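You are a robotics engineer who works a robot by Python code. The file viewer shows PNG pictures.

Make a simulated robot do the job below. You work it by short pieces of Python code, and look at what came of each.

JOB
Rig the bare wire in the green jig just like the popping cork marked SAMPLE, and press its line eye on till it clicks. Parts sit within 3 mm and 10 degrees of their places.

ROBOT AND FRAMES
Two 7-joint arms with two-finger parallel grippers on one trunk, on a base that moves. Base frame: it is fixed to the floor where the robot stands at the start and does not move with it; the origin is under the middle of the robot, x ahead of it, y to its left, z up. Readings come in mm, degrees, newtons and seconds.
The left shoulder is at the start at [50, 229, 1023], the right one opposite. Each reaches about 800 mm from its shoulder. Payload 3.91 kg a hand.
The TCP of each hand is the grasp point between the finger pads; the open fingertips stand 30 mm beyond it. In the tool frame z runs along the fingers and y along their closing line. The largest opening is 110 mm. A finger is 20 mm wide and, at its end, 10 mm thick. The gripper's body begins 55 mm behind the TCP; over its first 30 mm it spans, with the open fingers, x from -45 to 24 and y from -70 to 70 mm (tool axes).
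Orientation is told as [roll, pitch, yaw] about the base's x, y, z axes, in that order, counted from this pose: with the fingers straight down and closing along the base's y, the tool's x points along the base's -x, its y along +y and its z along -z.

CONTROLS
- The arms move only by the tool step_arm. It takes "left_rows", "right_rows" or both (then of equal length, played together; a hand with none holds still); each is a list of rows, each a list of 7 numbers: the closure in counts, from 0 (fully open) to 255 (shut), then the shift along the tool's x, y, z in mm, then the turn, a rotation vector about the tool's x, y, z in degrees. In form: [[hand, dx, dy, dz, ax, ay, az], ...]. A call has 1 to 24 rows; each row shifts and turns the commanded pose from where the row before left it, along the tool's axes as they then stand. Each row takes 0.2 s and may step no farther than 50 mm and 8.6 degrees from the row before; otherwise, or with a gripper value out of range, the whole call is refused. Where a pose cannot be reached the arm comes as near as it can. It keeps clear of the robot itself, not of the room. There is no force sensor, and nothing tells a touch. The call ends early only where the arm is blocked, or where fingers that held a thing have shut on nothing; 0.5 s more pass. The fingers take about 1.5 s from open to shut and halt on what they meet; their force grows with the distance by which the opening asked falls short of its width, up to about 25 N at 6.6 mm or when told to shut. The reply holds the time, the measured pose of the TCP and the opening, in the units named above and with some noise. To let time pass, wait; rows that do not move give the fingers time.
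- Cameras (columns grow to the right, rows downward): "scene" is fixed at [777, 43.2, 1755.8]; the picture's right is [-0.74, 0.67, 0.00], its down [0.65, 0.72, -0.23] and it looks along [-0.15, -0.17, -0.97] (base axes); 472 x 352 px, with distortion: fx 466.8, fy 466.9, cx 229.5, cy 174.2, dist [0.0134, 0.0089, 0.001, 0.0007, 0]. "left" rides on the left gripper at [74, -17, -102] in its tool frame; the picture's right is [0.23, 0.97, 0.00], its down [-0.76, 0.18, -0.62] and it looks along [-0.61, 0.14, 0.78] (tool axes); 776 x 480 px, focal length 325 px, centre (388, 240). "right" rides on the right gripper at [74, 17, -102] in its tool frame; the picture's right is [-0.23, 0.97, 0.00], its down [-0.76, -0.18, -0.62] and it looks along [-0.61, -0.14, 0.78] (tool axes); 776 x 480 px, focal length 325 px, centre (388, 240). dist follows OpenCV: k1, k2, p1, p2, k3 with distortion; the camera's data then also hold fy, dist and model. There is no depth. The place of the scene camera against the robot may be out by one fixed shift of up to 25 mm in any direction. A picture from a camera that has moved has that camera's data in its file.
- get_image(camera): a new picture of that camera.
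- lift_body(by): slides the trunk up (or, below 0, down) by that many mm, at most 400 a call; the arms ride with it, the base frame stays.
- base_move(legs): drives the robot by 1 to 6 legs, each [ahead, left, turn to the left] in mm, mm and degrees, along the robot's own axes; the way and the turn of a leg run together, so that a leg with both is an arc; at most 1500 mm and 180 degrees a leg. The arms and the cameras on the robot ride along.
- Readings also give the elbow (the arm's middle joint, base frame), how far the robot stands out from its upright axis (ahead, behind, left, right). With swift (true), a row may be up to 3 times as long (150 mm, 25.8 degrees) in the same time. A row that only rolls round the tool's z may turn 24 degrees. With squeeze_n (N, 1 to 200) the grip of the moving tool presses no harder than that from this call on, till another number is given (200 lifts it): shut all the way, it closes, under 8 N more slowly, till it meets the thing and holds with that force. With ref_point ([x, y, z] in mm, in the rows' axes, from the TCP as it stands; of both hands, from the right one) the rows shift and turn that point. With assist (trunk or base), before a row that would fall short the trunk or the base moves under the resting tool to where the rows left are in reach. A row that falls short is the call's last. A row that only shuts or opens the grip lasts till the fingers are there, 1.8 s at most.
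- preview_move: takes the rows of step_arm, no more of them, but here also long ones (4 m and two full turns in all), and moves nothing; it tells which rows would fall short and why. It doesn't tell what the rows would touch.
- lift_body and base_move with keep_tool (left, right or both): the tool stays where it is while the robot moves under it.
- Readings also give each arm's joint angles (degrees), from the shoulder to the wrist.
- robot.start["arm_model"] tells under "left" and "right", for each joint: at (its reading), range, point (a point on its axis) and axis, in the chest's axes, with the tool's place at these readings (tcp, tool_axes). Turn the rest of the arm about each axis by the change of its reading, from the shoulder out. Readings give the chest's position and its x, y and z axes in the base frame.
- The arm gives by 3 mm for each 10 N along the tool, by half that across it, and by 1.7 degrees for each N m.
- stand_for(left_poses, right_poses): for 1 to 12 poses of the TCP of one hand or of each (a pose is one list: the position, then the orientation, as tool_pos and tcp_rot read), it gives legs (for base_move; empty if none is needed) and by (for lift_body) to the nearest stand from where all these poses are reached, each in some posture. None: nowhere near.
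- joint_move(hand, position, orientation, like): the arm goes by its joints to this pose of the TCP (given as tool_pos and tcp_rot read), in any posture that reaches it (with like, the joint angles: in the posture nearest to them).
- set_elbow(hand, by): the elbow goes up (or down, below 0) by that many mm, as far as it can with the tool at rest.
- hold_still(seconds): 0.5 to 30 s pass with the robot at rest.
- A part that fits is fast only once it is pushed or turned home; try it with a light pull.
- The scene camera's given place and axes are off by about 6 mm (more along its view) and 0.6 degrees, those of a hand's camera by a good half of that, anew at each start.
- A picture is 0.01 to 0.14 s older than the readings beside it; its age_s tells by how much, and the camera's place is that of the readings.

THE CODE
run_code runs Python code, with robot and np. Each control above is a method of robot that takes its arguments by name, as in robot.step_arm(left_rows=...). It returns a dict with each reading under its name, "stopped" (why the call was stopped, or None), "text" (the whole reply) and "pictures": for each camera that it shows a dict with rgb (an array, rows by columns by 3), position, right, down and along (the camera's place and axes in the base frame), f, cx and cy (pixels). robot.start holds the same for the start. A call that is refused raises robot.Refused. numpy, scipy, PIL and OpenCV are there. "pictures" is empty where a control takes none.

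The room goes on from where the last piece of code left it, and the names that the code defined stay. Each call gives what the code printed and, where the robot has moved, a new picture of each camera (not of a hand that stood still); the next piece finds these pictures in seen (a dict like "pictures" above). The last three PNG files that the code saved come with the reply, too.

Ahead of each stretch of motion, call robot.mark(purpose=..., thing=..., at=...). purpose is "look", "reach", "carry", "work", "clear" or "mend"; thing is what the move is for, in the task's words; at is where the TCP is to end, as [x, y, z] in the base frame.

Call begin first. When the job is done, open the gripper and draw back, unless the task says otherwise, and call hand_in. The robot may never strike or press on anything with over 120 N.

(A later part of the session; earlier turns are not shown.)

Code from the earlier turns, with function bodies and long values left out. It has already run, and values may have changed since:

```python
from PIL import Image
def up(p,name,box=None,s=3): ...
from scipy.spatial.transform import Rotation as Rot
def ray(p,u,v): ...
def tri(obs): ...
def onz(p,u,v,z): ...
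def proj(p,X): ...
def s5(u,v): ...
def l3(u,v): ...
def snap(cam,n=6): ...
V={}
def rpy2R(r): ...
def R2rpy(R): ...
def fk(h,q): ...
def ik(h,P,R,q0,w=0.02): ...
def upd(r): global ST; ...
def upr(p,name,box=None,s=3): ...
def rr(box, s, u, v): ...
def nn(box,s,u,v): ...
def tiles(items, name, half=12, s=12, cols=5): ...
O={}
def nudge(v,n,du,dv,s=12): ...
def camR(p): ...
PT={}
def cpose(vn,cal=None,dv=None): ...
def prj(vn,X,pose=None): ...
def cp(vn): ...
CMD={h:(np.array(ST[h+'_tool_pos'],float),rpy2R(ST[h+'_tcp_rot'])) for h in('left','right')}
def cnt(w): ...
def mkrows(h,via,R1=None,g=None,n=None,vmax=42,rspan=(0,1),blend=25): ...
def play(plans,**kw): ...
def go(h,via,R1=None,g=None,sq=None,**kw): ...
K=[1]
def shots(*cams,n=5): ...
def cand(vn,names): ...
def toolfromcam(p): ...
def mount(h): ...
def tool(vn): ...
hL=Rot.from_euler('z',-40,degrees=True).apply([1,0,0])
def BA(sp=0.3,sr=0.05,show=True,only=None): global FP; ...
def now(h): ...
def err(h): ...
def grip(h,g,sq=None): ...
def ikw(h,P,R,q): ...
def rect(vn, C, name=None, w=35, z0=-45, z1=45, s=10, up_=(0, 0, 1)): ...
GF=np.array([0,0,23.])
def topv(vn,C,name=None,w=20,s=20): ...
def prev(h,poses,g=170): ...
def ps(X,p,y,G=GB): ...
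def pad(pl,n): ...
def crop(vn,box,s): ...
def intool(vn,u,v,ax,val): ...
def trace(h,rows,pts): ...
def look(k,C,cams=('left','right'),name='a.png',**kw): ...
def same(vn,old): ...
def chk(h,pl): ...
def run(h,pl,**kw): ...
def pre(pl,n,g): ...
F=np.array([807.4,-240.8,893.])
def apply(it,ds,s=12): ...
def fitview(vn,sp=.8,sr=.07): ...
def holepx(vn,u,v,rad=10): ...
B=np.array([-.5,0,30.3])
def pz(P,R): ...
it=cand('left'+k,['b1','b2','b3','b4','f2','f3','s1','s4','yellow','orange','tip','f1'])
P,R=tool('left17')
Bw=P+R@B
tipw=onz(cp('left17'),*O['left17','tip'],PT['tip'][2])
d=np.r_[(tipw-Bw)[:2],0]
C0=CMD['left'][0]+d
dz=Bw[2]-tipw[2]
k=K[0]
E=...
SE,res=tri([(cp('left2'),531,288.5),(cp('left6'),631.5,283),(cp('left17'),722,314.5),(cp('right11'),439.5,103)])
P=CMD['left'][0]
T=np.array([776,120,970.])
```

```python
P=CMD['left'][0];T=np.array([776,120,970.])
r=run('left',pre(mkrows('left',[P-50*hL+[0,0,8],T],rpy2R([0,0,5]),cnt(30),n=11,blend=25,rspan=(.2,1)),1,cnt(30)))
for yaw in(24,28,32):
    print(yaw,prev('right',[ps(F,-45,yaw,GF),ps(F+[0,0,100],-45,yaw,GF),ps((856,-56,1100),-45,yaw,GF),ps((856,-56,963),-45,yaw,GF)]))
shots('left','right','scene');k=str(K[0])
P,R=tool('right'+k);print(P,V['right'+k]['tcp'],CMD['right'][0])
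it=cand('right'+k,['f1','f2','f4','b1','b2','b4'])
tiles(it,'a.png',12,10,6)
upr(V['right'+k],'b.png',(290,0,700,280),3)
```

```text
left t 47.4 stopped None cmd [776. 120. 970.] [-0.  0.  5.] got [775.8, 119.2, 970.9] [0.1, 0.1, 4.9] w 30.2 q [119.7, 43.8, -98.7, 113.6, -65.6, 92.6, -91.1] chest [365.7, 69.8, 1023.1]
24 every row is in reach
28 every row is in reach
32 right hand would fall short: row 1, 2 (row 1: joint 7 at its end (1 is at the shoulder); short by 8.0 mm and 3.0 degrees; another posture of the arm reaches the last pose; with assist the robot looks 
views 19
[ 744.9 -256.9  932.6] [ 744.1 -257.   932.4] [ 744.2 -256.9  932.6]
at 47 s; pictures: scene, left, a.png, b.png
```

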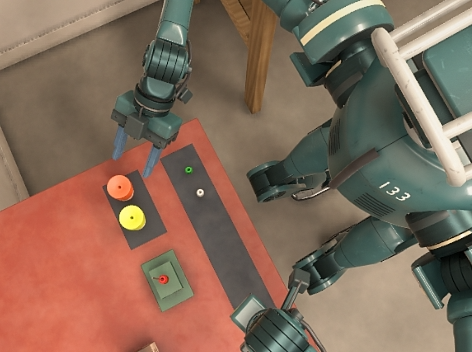

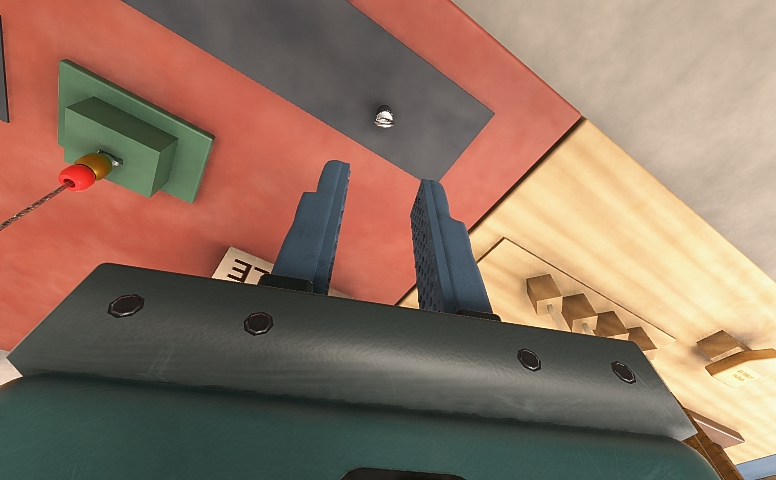

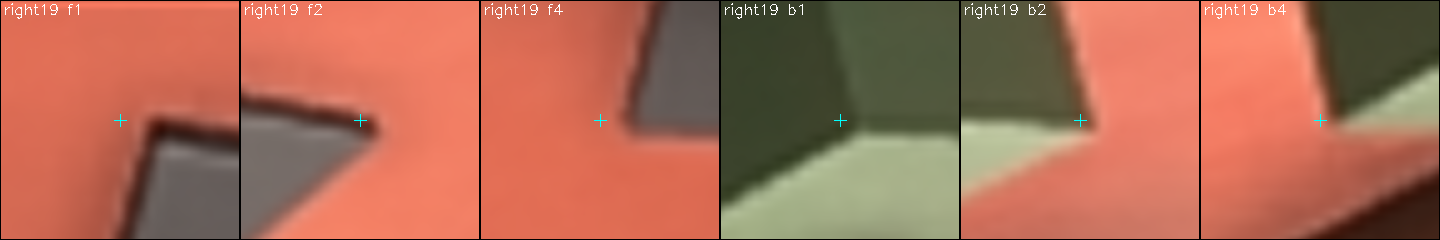

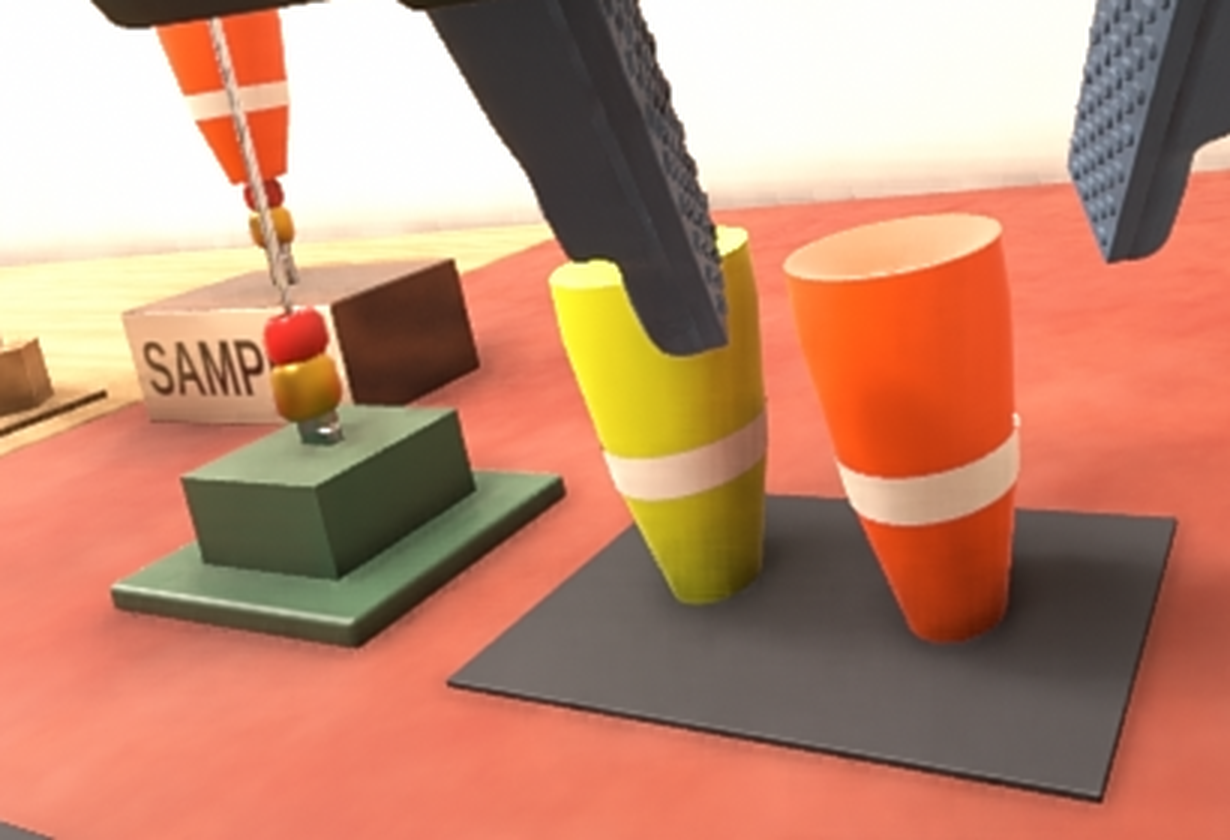

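```python
apply(it,[(33,15),(22,19),(23,14),(19,11),(17,9),(14,10)],10)
P,R=fitview('right19');e=P-CMD['right'][0];print(e,PT['orange'])
RF=rpy2R([0,-45,26]);hF=Rot.from_euler('z',26,degrees=True).apply([1,0,0]);GF=np.array([0,0,19.])
F=np.r_[PT['orange'][:2],894.]
T=F-RF@GF-e
robot.mark(purpose='reach',thing='orange float',at=(T+e).tolist())
r=run('right',mkrows('right',[T-28*hF+[0,0,15],T],RF,cnt(59),n=7,blend=12,rspan=(0,.6)))
shots('right','scene');k=str(K[0])
it=cand('right'+k,['f1','f2','f4','b1','b2','b4'])
tiles(it,'a.png',12,10,6)
topv('scene'+k,F+[0,0,7],'b.png',w=60,s=7)
```

```text
right19 dv [-1.4 -0.6 -0.2  0.  -0.  -0. ] cost 8.4
[ 0.7 -1.3 -0.9] [ 807.4 -240.6  895.3]
right t 49.2 stopped None cmd [ 794.6 -245.2  908.3] [  0. -45.  26.] got [794.9, -245.9, 908.5] [0.3, -44.9, 25.7] w 59.0 q [81.9, 64.9, -76.6, 117.5, -100.0, 52.9, -166.1] chest [365.8, 69.7, 1023.2]
views 20
at 49 s; pictures: scene, right, a.png, b.png
```

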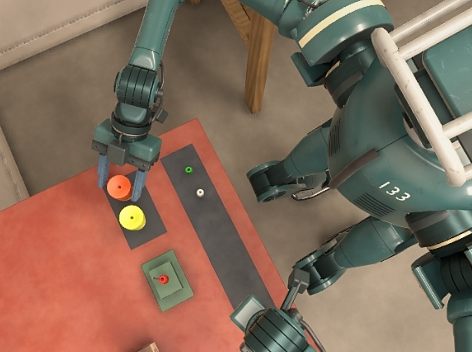

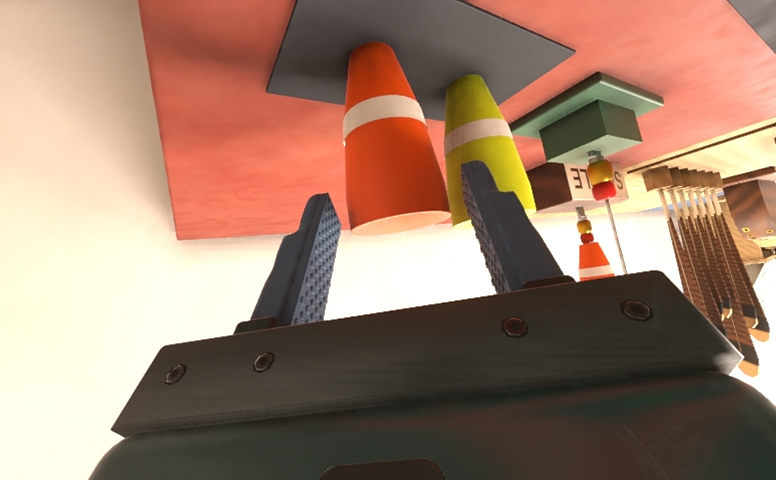

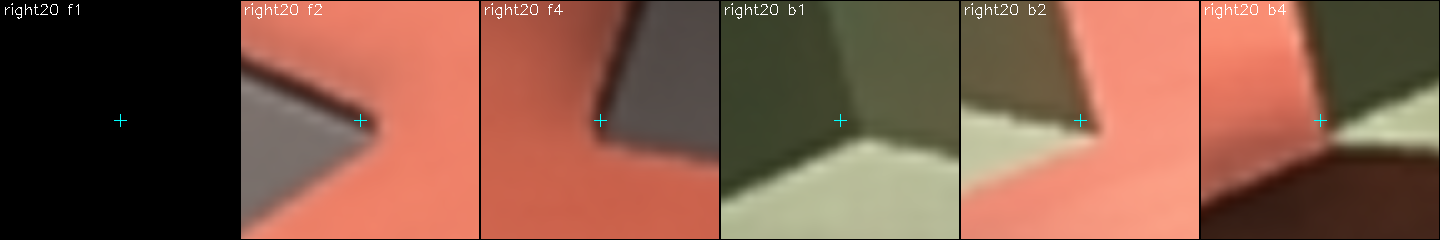

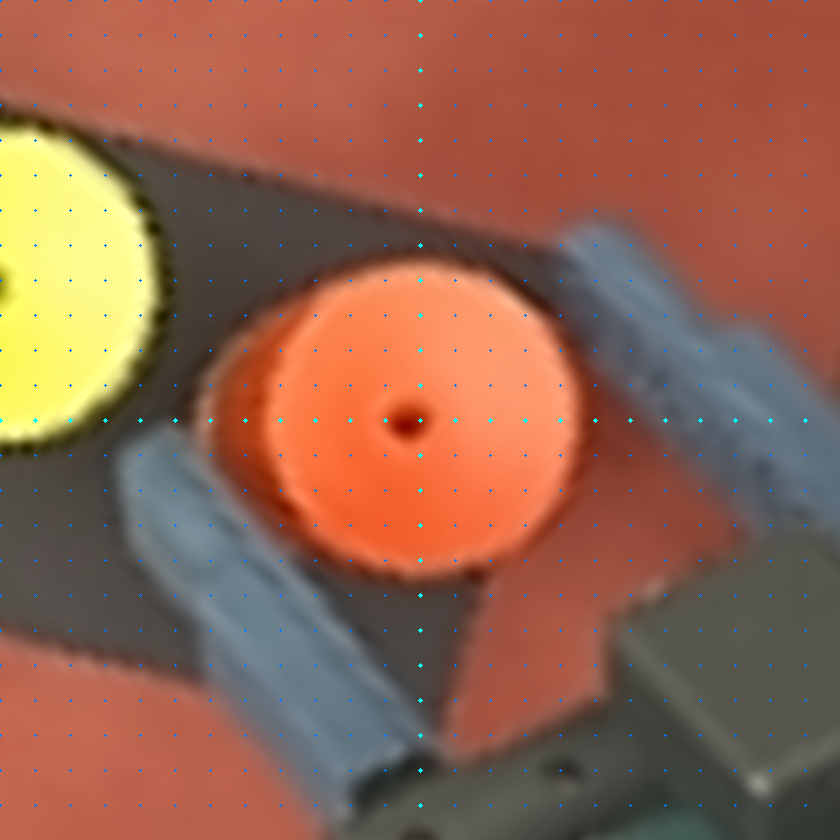

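```python
apply(it,[None,(21,18),(-8,21),(24,17),(20,14),(13,17)],10)
BA(sp=.8,sr=.08,only=['tip','wb','orange','green','m2'])
P,R=tool('right20');F=np.r_[PT['orange'][:2],894.];print('F in tool',R.T@(F-P),R2rpy(R))
rect('right20',[F[0],F[1],820.6],'a.png',w=35,z0=-12,z1=92,s=10);
```

```text
cost 137.8 dof 283 FP [0.93, 29.76, 9.7]
scene [-5.63, -6.76, -0.49, 0.41, 0.05, -0.07] [2.67, 2.34, 1.42, 0.15, 0.16, 0.09]
left [2.72, -0.18, 3.17, -0.06, -0.14, 0.19] [0.22, 0.34, 0.49, 0.08, 0.07, 0.05]
right [-3.55, -2.07, -1.57, 0.05, -0.18, 0.08] [0.23, 0.36, 0.49, 0.08, 0.07, 0.06]
left0 [-0.27, 0.01, -0.4, 0.01, -0.04, -0.02] max m3 0.41
left1 [-0.5, -0.06, -0.46, -0.02, 0.02, 0.02] max b3 0.58
left13 [-0.58, 0.28, 0.64, -0.03, -0.02, -0.0] max m3 0.14
left14 [-0.12, -0.11, -0.23, 0.01, -0.0, 0.01] max m3 0.05
left17 [0.21, -0.39, -0.05, 0.03, 0.02, 0.01] max b2 0.35
left2 [-0.29, -0.59, -0.27, 0.01, -0.01, -0.08] max f2 0.48
left3 [0.26, 0.03, -0.19, -0.01, -0.0, 0.01] max f2 0.57
left4 [0.06, 0.66, -0.75, -0.02, 0.0, 0.02] max b2 0.24
left6 [0.45, -0.43, 0.34, 0.0, -0.01, 0.05] max yellow 0.19
left7 [0.26, -0.11, -0.5, 0.03, 0.01, 0.0] max s4 0.39
right0 [0.17, 0.63, -0.06, -0.06, 0.02, -0.0] max m1 0.15
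right1 [0.09, -0.26, -0.22, 0.02, 0.03, 0.01] max b4 0.67
right13 [0.36, -0.45, -0.67, 0.03, 0.04, -0.0] max b2 0.22
right19 [-1.14, -0.26, -0.35, 0.04, -0.01, -0.03] max f2 0.33
right20 [0.09, -1.3, 1.35, 0.02, -0.02, 0.0] max b1 0.26
right6 [0.65, 1.23, 2.01, -0.06, -0.0, -0.04] max b1 0.38
right7 [0.03, -0.34, -0.06, 0.03, -0.02, 0.01] max m4 0.14
right8 [-0.99, 1.2, -0.1, -0.02, -0.04, 0.02] max bh 0.12
scene0 [0.0] max b4 0.48
green [ 681.2 -194.3  834.6] [0.4 0.4 0.6]
m2 [753.4 198.6 820.9] [0.5 0.5 0.5]
orange [ 807.1 -240.4  895.5] [0.5 0.4 0.5]
tip [ 855.6  -56.2 1008.1] [0.4 0.3 0.5]
wb [856.1 -56.5 862.3] [0.5 0.4 0.5]
F in tool [ 0.4  0.2 19.5] [  0.3 -45.   25.6]
at 49 s; pictures: a.png
```

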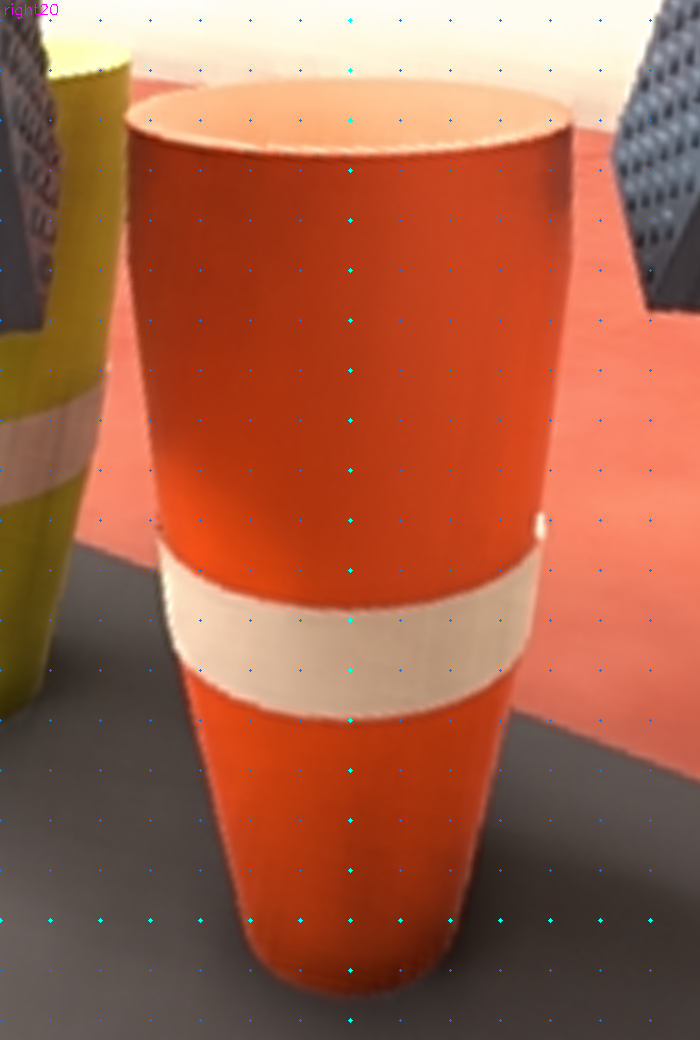

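```python
BF=R.T@(np.r_[F[:2],820.8]-P);UF=R.T@[0,0,1.];print(BF,UF)
r=grip('right',255,200);assert not r['stopped'] and 38<r['right_width']<46
shots('right')
def inhand(vn,Bt,Ut,**kw):
    P,R=tool(vn);return rect(vn,P+R@Bt,up_=R@Ut,**kw)
a=dict(w=30,z0=-12,z1=90,s=8)
Image.fromarray(np.hstack([inhand(v,BF,UF,**a) for v in('right20','right21')])).save('a.png')
```

```text
[52.2 -0.1 71.3] [-0.7  0.  -0.7]
right t 50.3 stopped None cmd [ 794.6 -245.2  908.3] [  0. -45.  26.] got [795.8, -245.1, 909.8] [0.0, -44.9, 25.7] w 43.1 q [82.0, 64.9, -76.5, 117.5, -99.9, 53.0, -166.2] chest [365.8, 69.7, 1023.1]
views 21
at 50 s; pictures: scene, right, a.png
```

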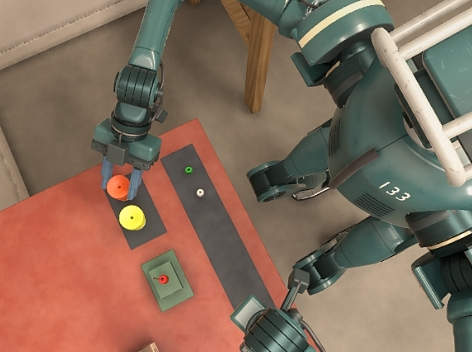

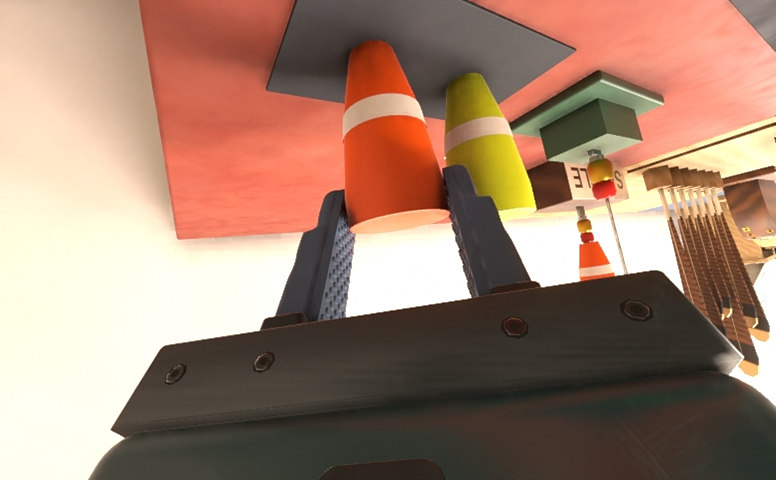

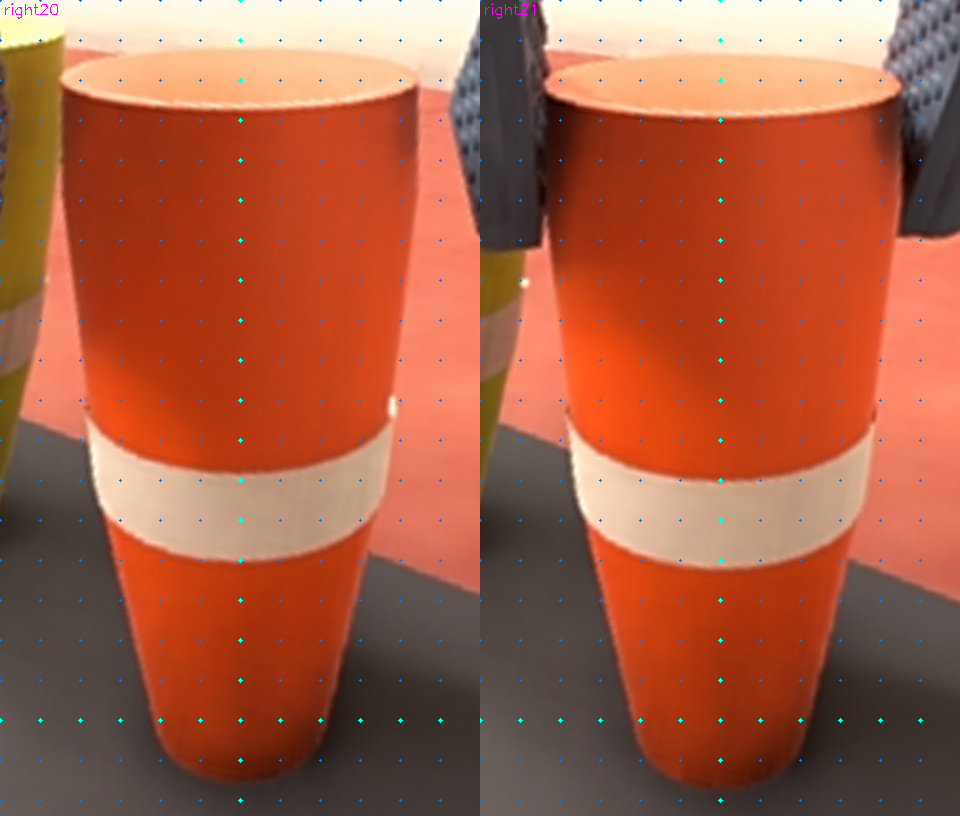

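```python
BF=BF-0.95*UF;W=PT['tip'].copy()
T=W+[0,0,13]-RF@BF
robot.mark(purpose='carry',thing='orange float',at=(np.array([856,-56.4,893])-RF@BF).tolist())
P=CMD['right'][0];d=np.r_[(T-P)[:2],0];d/=np.linalg.norm(d)
r=run('right',mkrows('right',[P+[0,0,110],T-45*d+[0,0,8],T],n=17,blend=[45,35]))
shots('right','scene','left');k=str(K[0])
it=cand('right'+k,['s1','s2','s3','s4','tip','yellow'])
tiles(it,'b.png',12,10,6)
P,R=tool('right'+k);print(P+R@BF,R@UF*100)
a=dict(w=30,z0=-32,z1=90,s=9)
Image.fromarray(np.hstack([inhand(v,BF,UF,**a) for v in('right21','right'+k)])).save('a.png')
topv('scene'+k,[W[0],W[1],(P+R@BF)[2]+80.3],'c.png',w=35,s=10);
```

```text
right t 54.0 stopped None cmd [ 843.5  -62.  1109.3] [  0. -45.  26.] got [844.1, -63.9, 1109.9] [0.3, -44.9, 25.6] w 43.1 q [109.2, 27.0, -72.7, 97.1, -93.6, 75.2, -145.6] chest [364.2, 68.6, 1023.1]
views 22
[ 856.   -57.8 1021.3] [ -0.1   0.3 100. ]
at 54 s; pictures: scene, right, b.png, a.png, c.png
```

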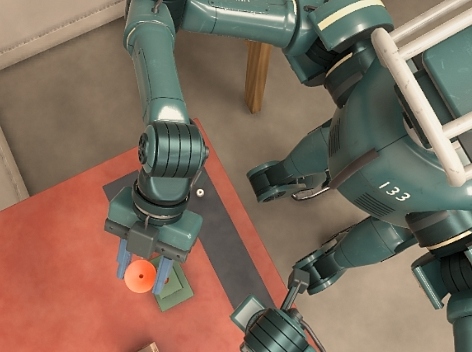

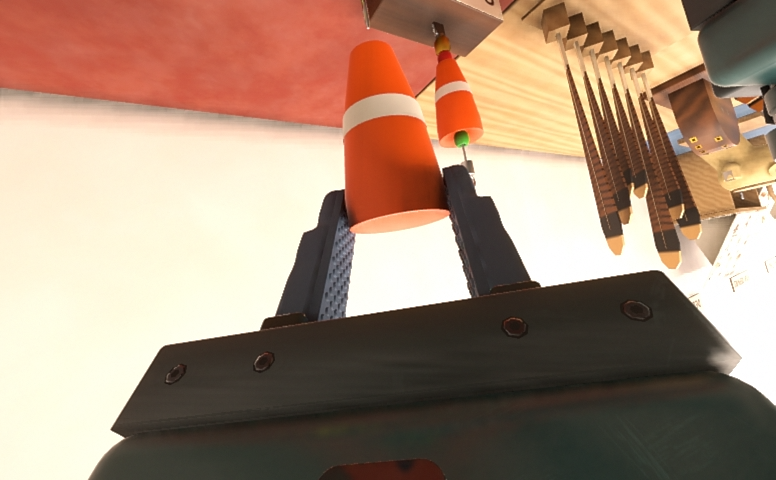

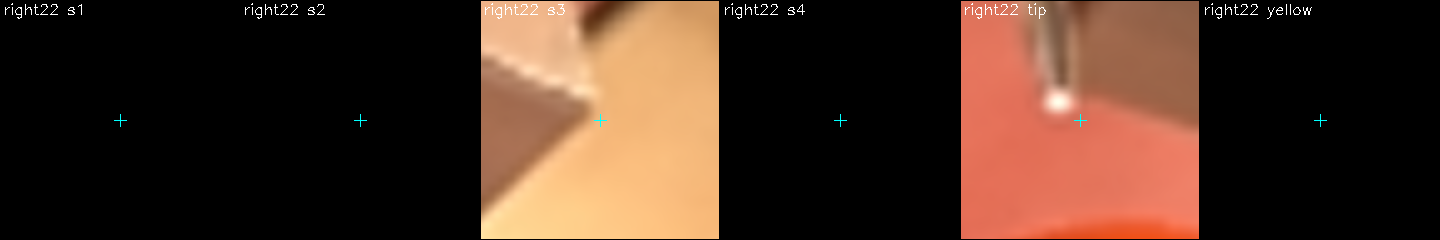

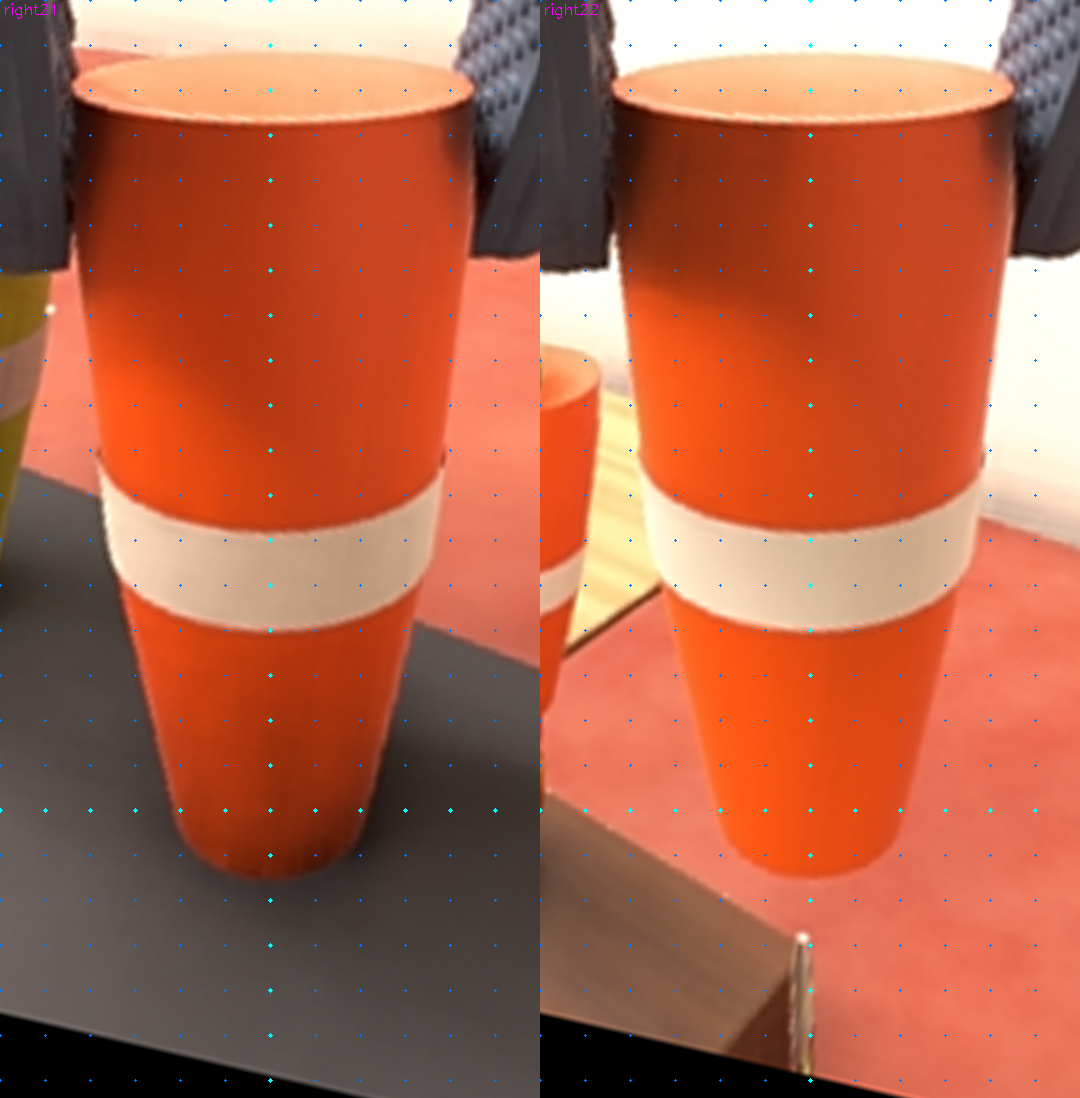

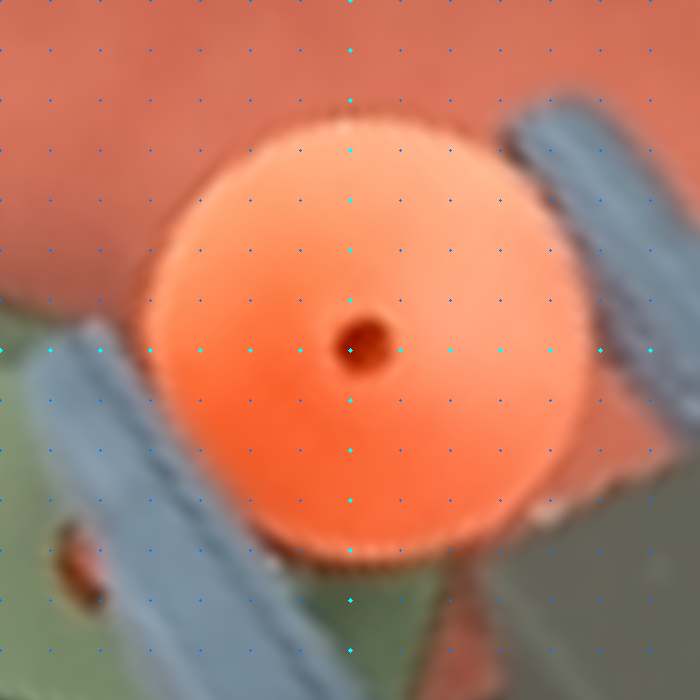

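```python
apply(it,[None,None,(-2,-15),None,(-22,-14),None],10)
P,R=fitview('right22');Bw=P+R@BF;print(Bw,W)
d=np.r_[(W-Bw)[:2],0]*.7+.3*np.array([-1.1,1.8,0]);print(d);assert np.linalg.norm(d)<2.5
C0=CMD['right'][0]+d
r=run('right',mkrows('right',[C0+[0,0,-5],C0+[0.2,-.1,895-Bw[2]]],n=14,blend=2.5))
shots('right','scene','left');k=str(K[0])
look(k,[856,-56.4,892.5],w=32,z0=-35,z1=122,s=7)
```

```text
right22 dv [ 1.   0.   0.6 -0.1 -0.   0. ] cost 5.6
[ 856.4  -56.7 1021.6] [ 855.6  -56.2 1008.1]
[-0.9  1.   0. ]
right t 57.2 stopped None cmd [842.8 -61.2 982.8] [  0. -45.  26.] got [844.2, -60.6, 981.2] [0.2, -44.9, 25.7] w 43.1 q [96.8, 31.4, -80.3, 109.6, -108.8, 65.5, -137.7] chest [364.2, 68.5, 1023.1]
views 23
at 57 s; pictures: scene, right, a.png
```

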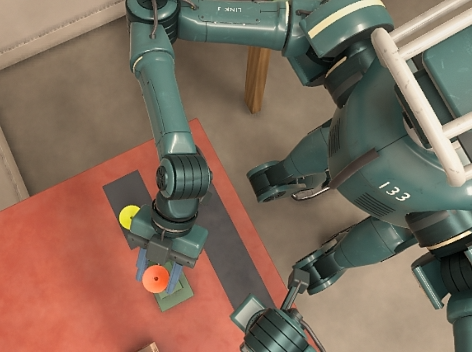

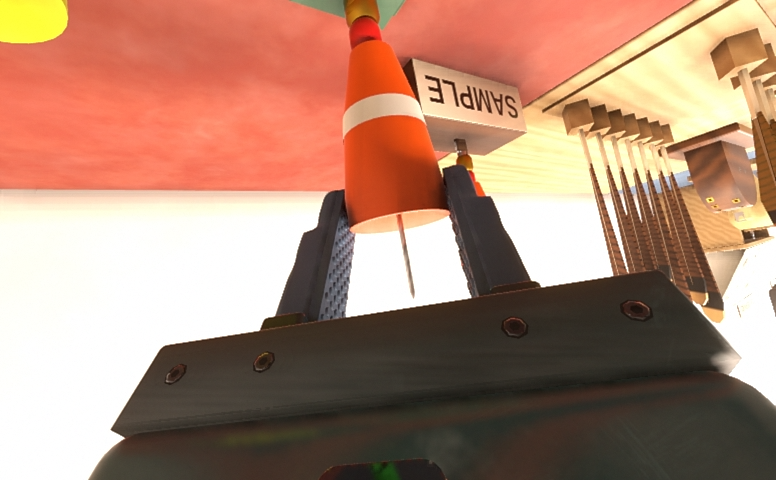

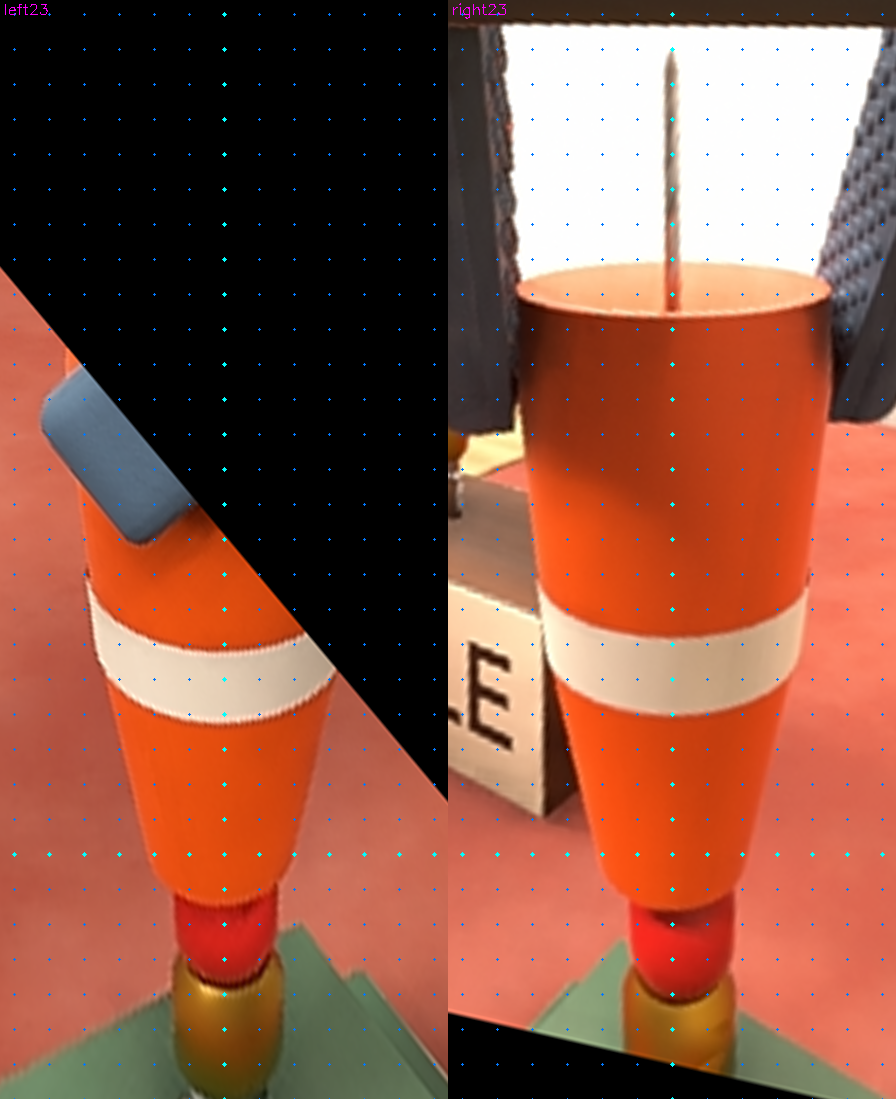

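```python
P=CMD['right'][0];Gn=PT['green']
T,RG=ps([Gn[0],Gn[1],862],0,12)
robot.mark(purpose='clear',thing='orange float',at=(P-50*hF).tolist())
r=run('right',([[cnt(62),0,0,0,0,0,0]],CMD['right'],cnt(62)))
pl=mkrows('right',[P-55*hF+[0,0,12],T+[8,6,45],T],RG,cnt(32),n=13,blend=[30,30],rspan=(.12,.92))
for i in range(4):pl[0][i][0]=cnt(62)
robot.mark(purpose='reach',thing='green bead',at=[Gn[0],Gn[1],851.])
r=run('right',pl)
shots('right','scene','left');k=str(K[0])
it=cand('right'+k,['green','m1','m4','white','f1','f2'])
tiles(it,'b.png',12,10,6)
```

```text
right t 58.0 stopped None cmd [842.8 -61.2 982.8] [  0. -45.  26.] got [844.0, -61.2, 983.5] [0.2, -44.9, 25.7] w 61.8 q [96.9, 31.4, -80.2, 109.5, -108.6, 65.5, -137.7] chest [364.2, 68.5, 1023.1]
right t 61.0 stopped None cmd [ 681.2 -194.3  885. ] [-0.  0. 12.] got [683.0, -193.8, 883.1] [0.0, -0.3, 12.1] w 31.8 q [96.2, 49.1, -87.2, 121.5, -82.8, 94.1, -134.6] chest [366.4, 68.9, 1023.3]
views 24
at 61 s; pictures: scene, right, b.png
```

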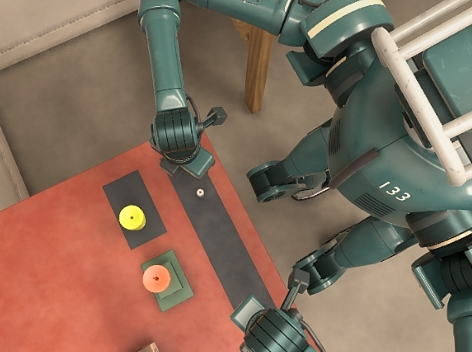

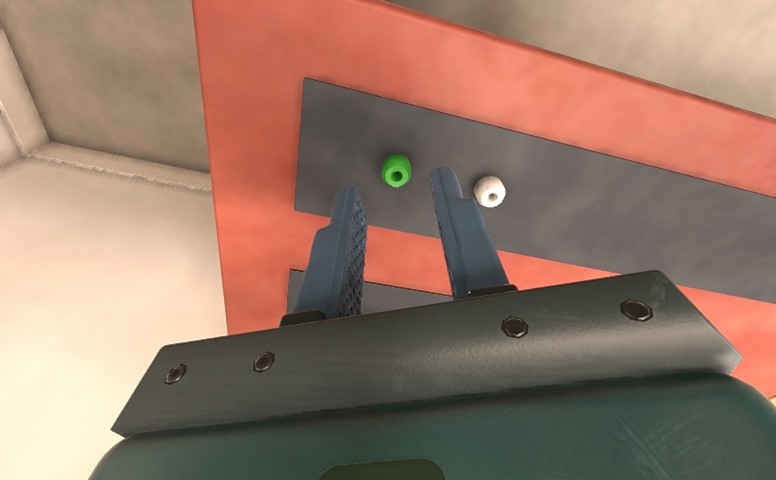

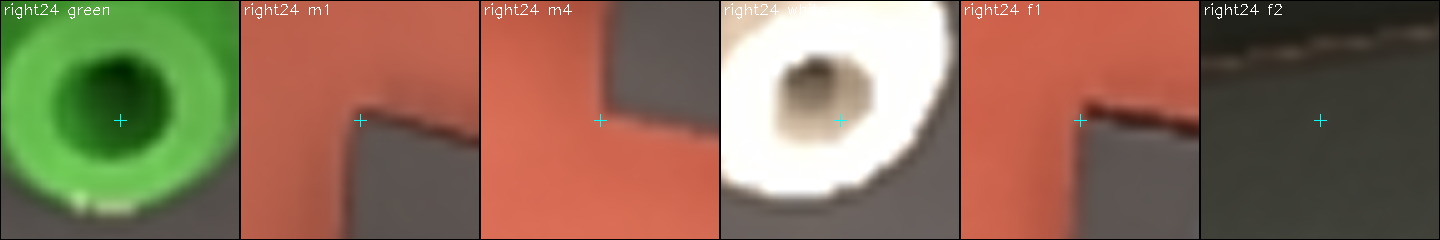

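```python
apply(it,[(-7,-13),(-5,-14),(1,-6),(-17,-20),(3,-10),None],10)
P,R=fitview('right24');e=P-CMD['right'][0];print(e)
e=(e+[.6,-.6,-.3])/2
r=run('right',mkrows('right',[np.r_[Gn[:2],PT['m4'][2]+30.3]-e],None,cnt(32),n=5))
shots('right');k=str(K[0])
it=cand('right'+k,['green','m1','m4','white'])
tiles(it,'b.png',12,10,4)
```

```text
right24 dv [ 0.3  0.9 -0.8  0.  -0.   0.1] cost 14.7
[ 0.5 -0.3 -2. ]
right t 62.3 stopped None cmd [ 680.7 -193.9  852.4] [-0.  0. 12.] got [683.0, -194.2, 852.4] [0.0, -0.3, 12.1] w 31.8 q [92.5, 49.3, -89.2, 122.1, -87.3, 91.2, -134.6] chest [366.4, 69.0, 1023.4]
views 25
at 62 s; pictures: scene, right, b.png
```

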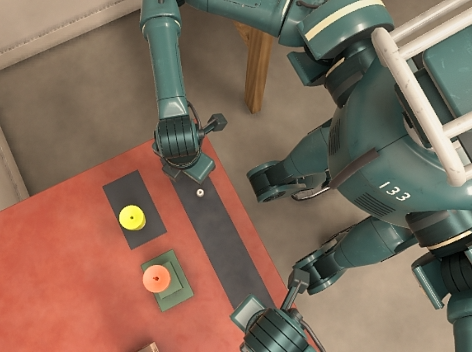

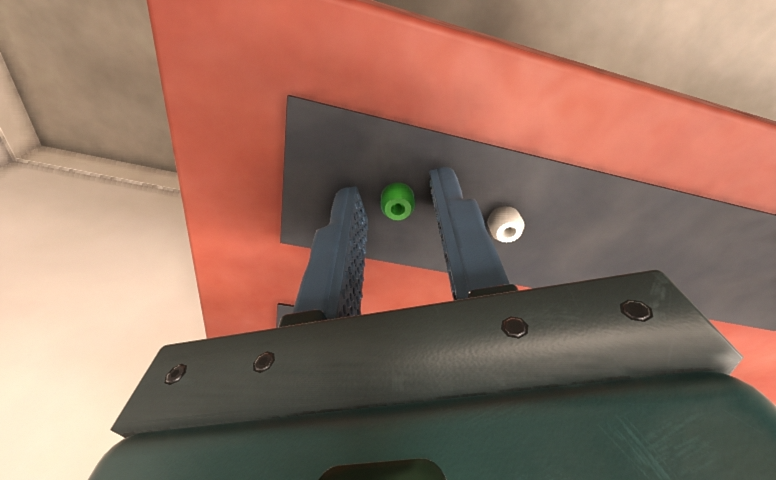

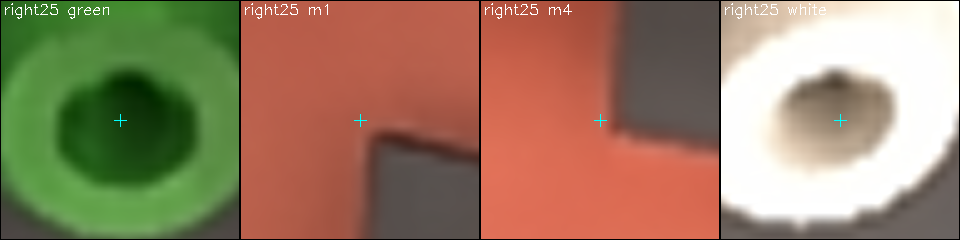

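```python
apply(it,[(7,9),(13,14),(10,12),(-7,1)],10)
BA(sp=.8,sr=.08,show=False)
P,R=tool('right25');q=R.T@(PT['green']-P);print(P,'green top in tool',q,PT['tip'])
if abs(q[1])<1 and q[2]<17.8 and abs(q[0])<2:
    r=grip('right',255,200);shots('right')
    Image.fromarray(np.hstack([crop(v,(357,155,437,245),8) for v in('right25','right26')])).save('a.png')
    print(holepx('right25',397.5,208.5),holepx('right26',397.5,208.5))
```

```text
[ 682.4 -194.6  851.6] green top in tool [ 1.1  0.4 17.4] [ 855.8  -56.3 1007.9]
right t 63.0 stopped None cmd [ 680.7 -193.9  852.4] [-0.  0. 12.] got [682.9, -194.2, 852.3] [0.0, -0.2, 12.1] w 13.8 q [92.7, 49.3, -89.9, 122.1, -87.5, 90.7, -134.5] chest [365.1, 69.8, 1027.6]
views 26
[397.5 208.4] [397.4 209.4]
at 63 s; pictures: scene, right, a.png
```

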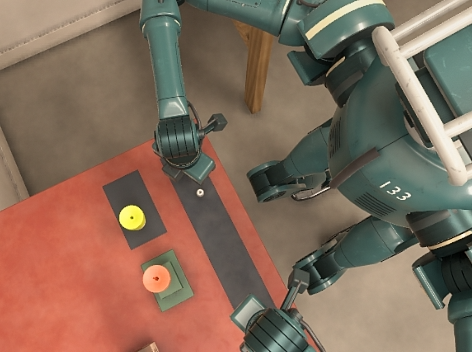

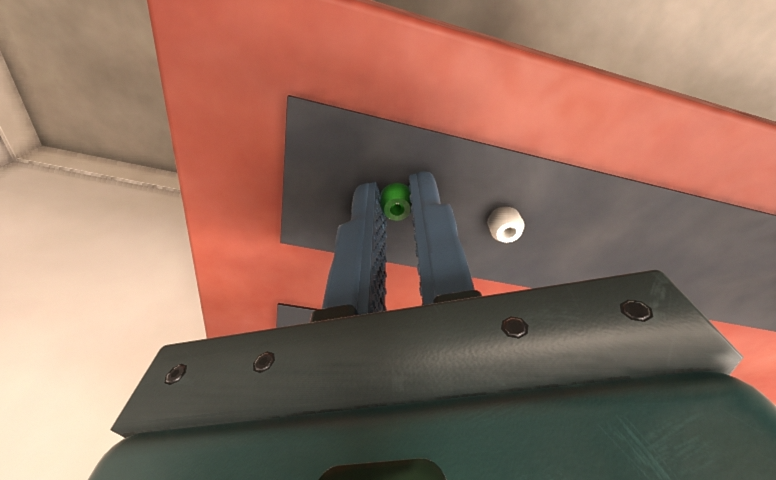

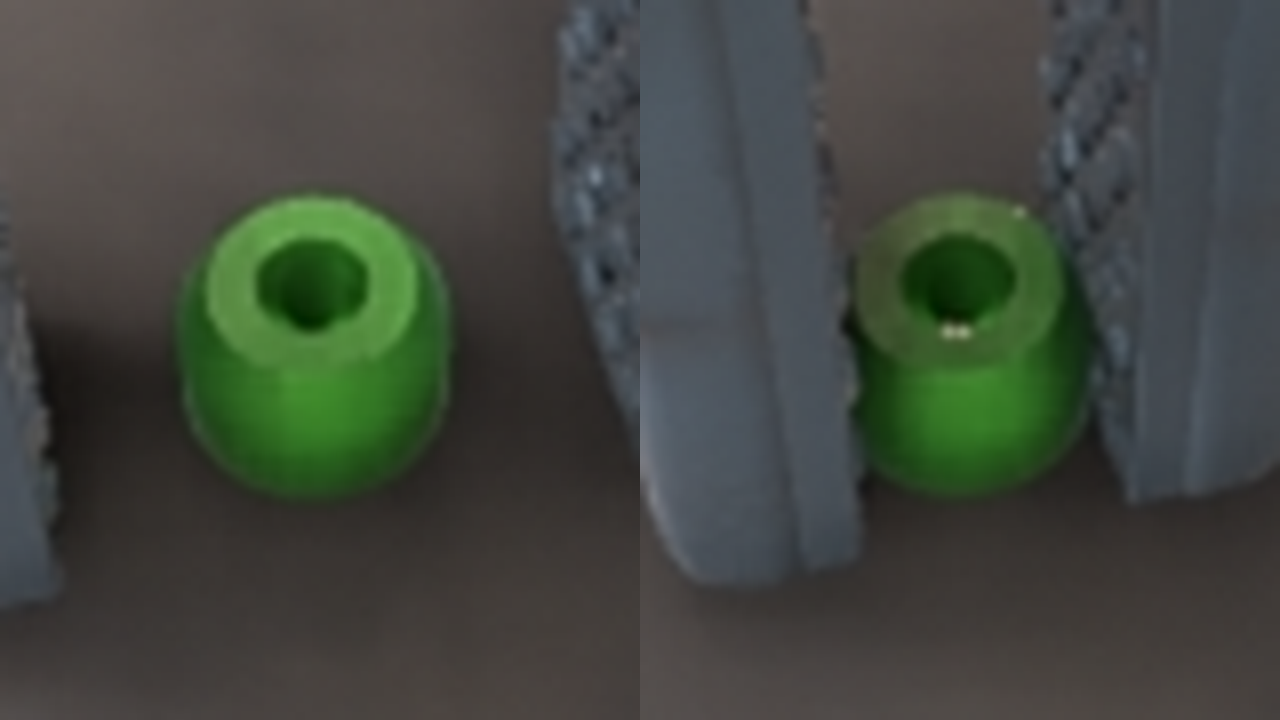

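```python
B=np.array([.9,.2,30.9]);W=PT['tip'].copy()
T=W+[0,0,16]-RG@B
robot.mark(purpose='carry',thing='green bead',at=(np.array([856,-56.4,972])-RG@B).tolist())
h0=holepx('right26',397.5,209)
P=CMD['right'][0]
r=run('right',mkrows('right',[P+[3,2,22]],n=4));shots('right',n=3)
h1=holepx('right27',397.5,209);print(h0,h1)
if np.linalg.norm(h1-h0)<.9:
    P=CMD['right'][0];d=np.r_[(T-P)[:2],0];d/=np.linalg.norm(d)
    r=run('right',mkrows('right',[T-75*d+[0,0,6],T],n=14,blend=50))
    shots('right','left');k=str(K[0]);print(holepx('right'+k,397.5,209))
    it=cand('right'+k,['b1','b2','m4','white','f2','f3','s1','s4','yellow','f4','tip','f1'])
    tiles(it,'b.png',12,10,6)
    look(k,W,('right',),z0=-40,z1=50,s=12)
```

```text
right t 64.2 stopped None cmd [ 683.7 -191.9  874.4] [-0.  0. 12.] got [684.1, -191.9, 874.3] [0.0, -0.3, 12.1] w 13.8 q [94.8, 48.6, -88.0, 121.3, -84.5, 92.9, -134.4] chest [365.1, 69.9, 1027.6]
views 27
[397.3 209.5] [397.2 209.3]
right t 67.4 stopped None cmd [ 856.7  -56.3 1054.8] [-0.  0. 12.] got [857.6, -57.7, 1053.5] [0.0, -0.2, 12.1] w 13.8 q [115.4, 1.8, -89.6, 54.6, -69.6, 105.2, -151.7] chest [366.2, 68.8, 1024.5]
views 28
[398.1 209.2]
at 67 s; pictures: scene, right, b.png, a.png
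```

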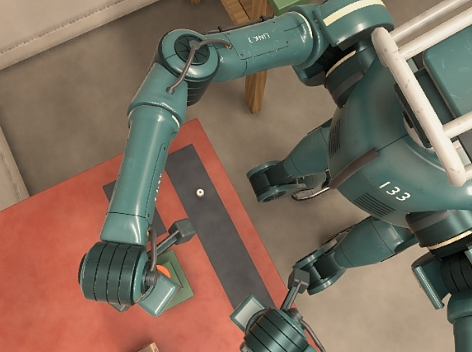

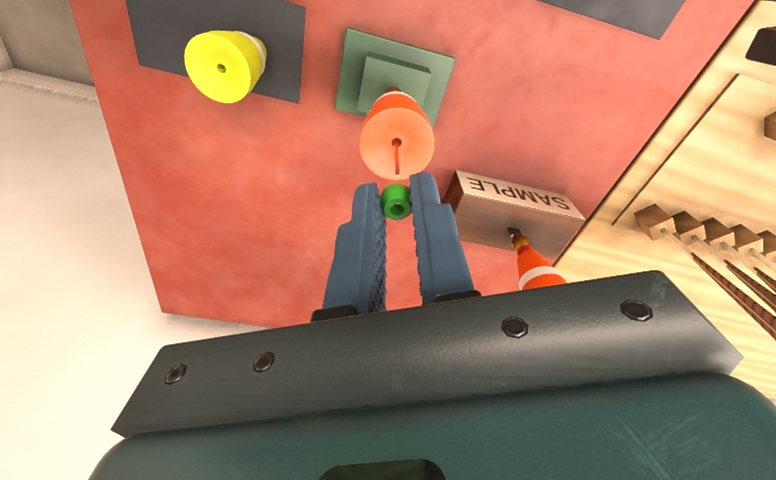

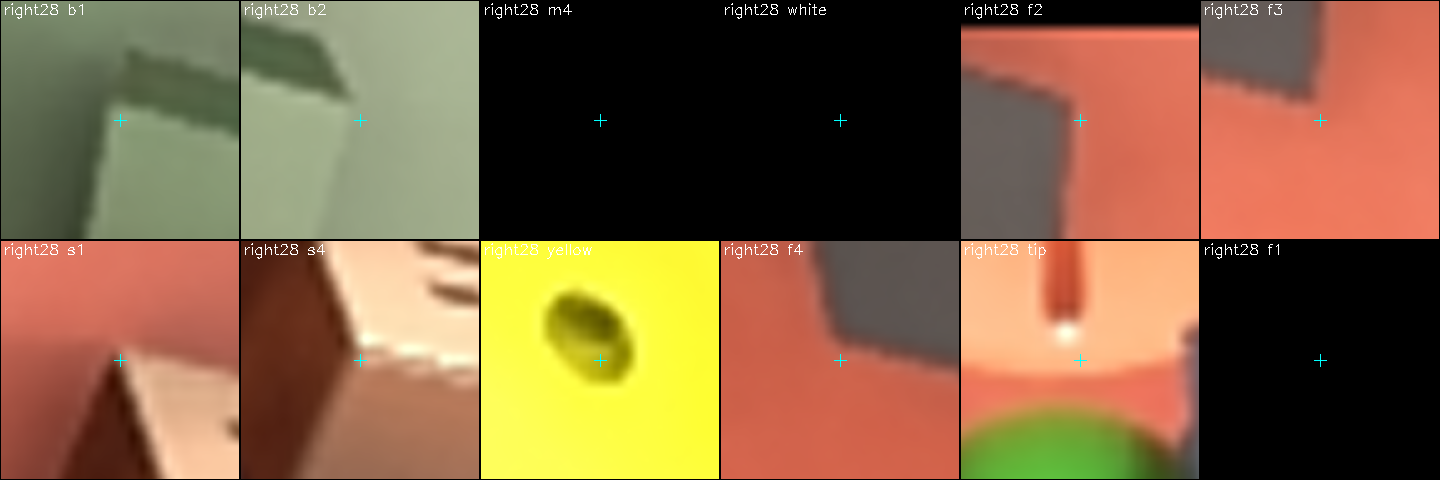

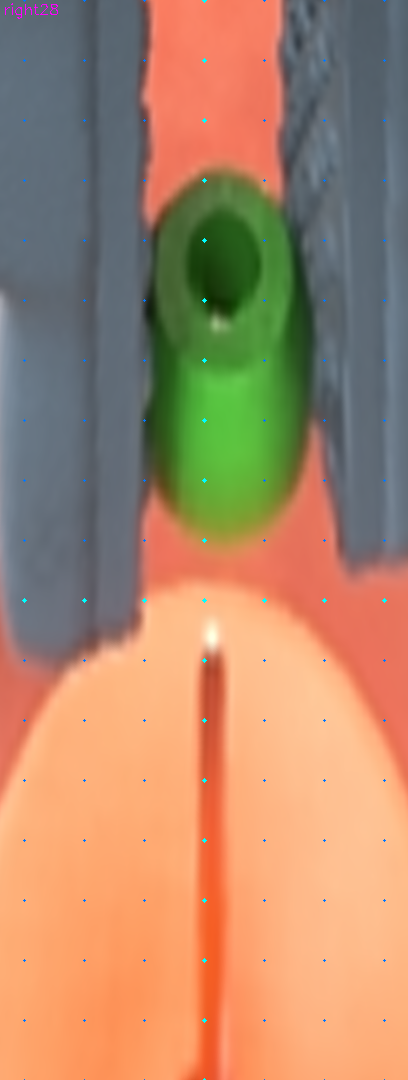

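```python
apply(it,[(-10,-22),(-7,-19),None,None,(-5,-20),(-5,-15),(0,-15),(-3,-7),(-10,-22),(-2,-17),(-14,-26),None],10)
P,R=fitview('right28');Bw=P+R@B;tipw=onz(cp('right28'),*O['right28','tip'],PT['tip'][2]);print(tipw,Bw,P-CMD['right'][0])
d=np.r_[(tipw-Bw)[:2],0]*.85;assert np.linalg.norm(d)<3
C0=CMD['right'][0]+d
r=run('right',mkrows('right',[C0+[0,0,-6],C0+[0,0,976.5-Bw[2]]],n=8,blend=3))
shots('right','left');k=K[0]
Image.fromarray(crop('right%d'%k,(330,110,460,290),6)).save('a.png')
```

```text
right28 dv [ 0.8  1.2  0.3 -0.  -0.1 -0. ] cost 13.6
[ 855.8  -56.3 1007.9] [ 857.2  -57.  1022.8] [ 1.3 -0.8 -1.1]
right t 69.2 stopped None cmd [ 855.5  -55.7 1008.5] [-0.  0. 12.] got [856.1, -55.7, 1009.4] [0.0, -0.3, 12.1] w 13.8 q [111.4, 4.6, -90.9, 62.1, -71.5, 100.3, -148.3] chest [366.2, 68.7, 1024.5]
views 29
at 69 s; pictures: scene, right, a.png
```

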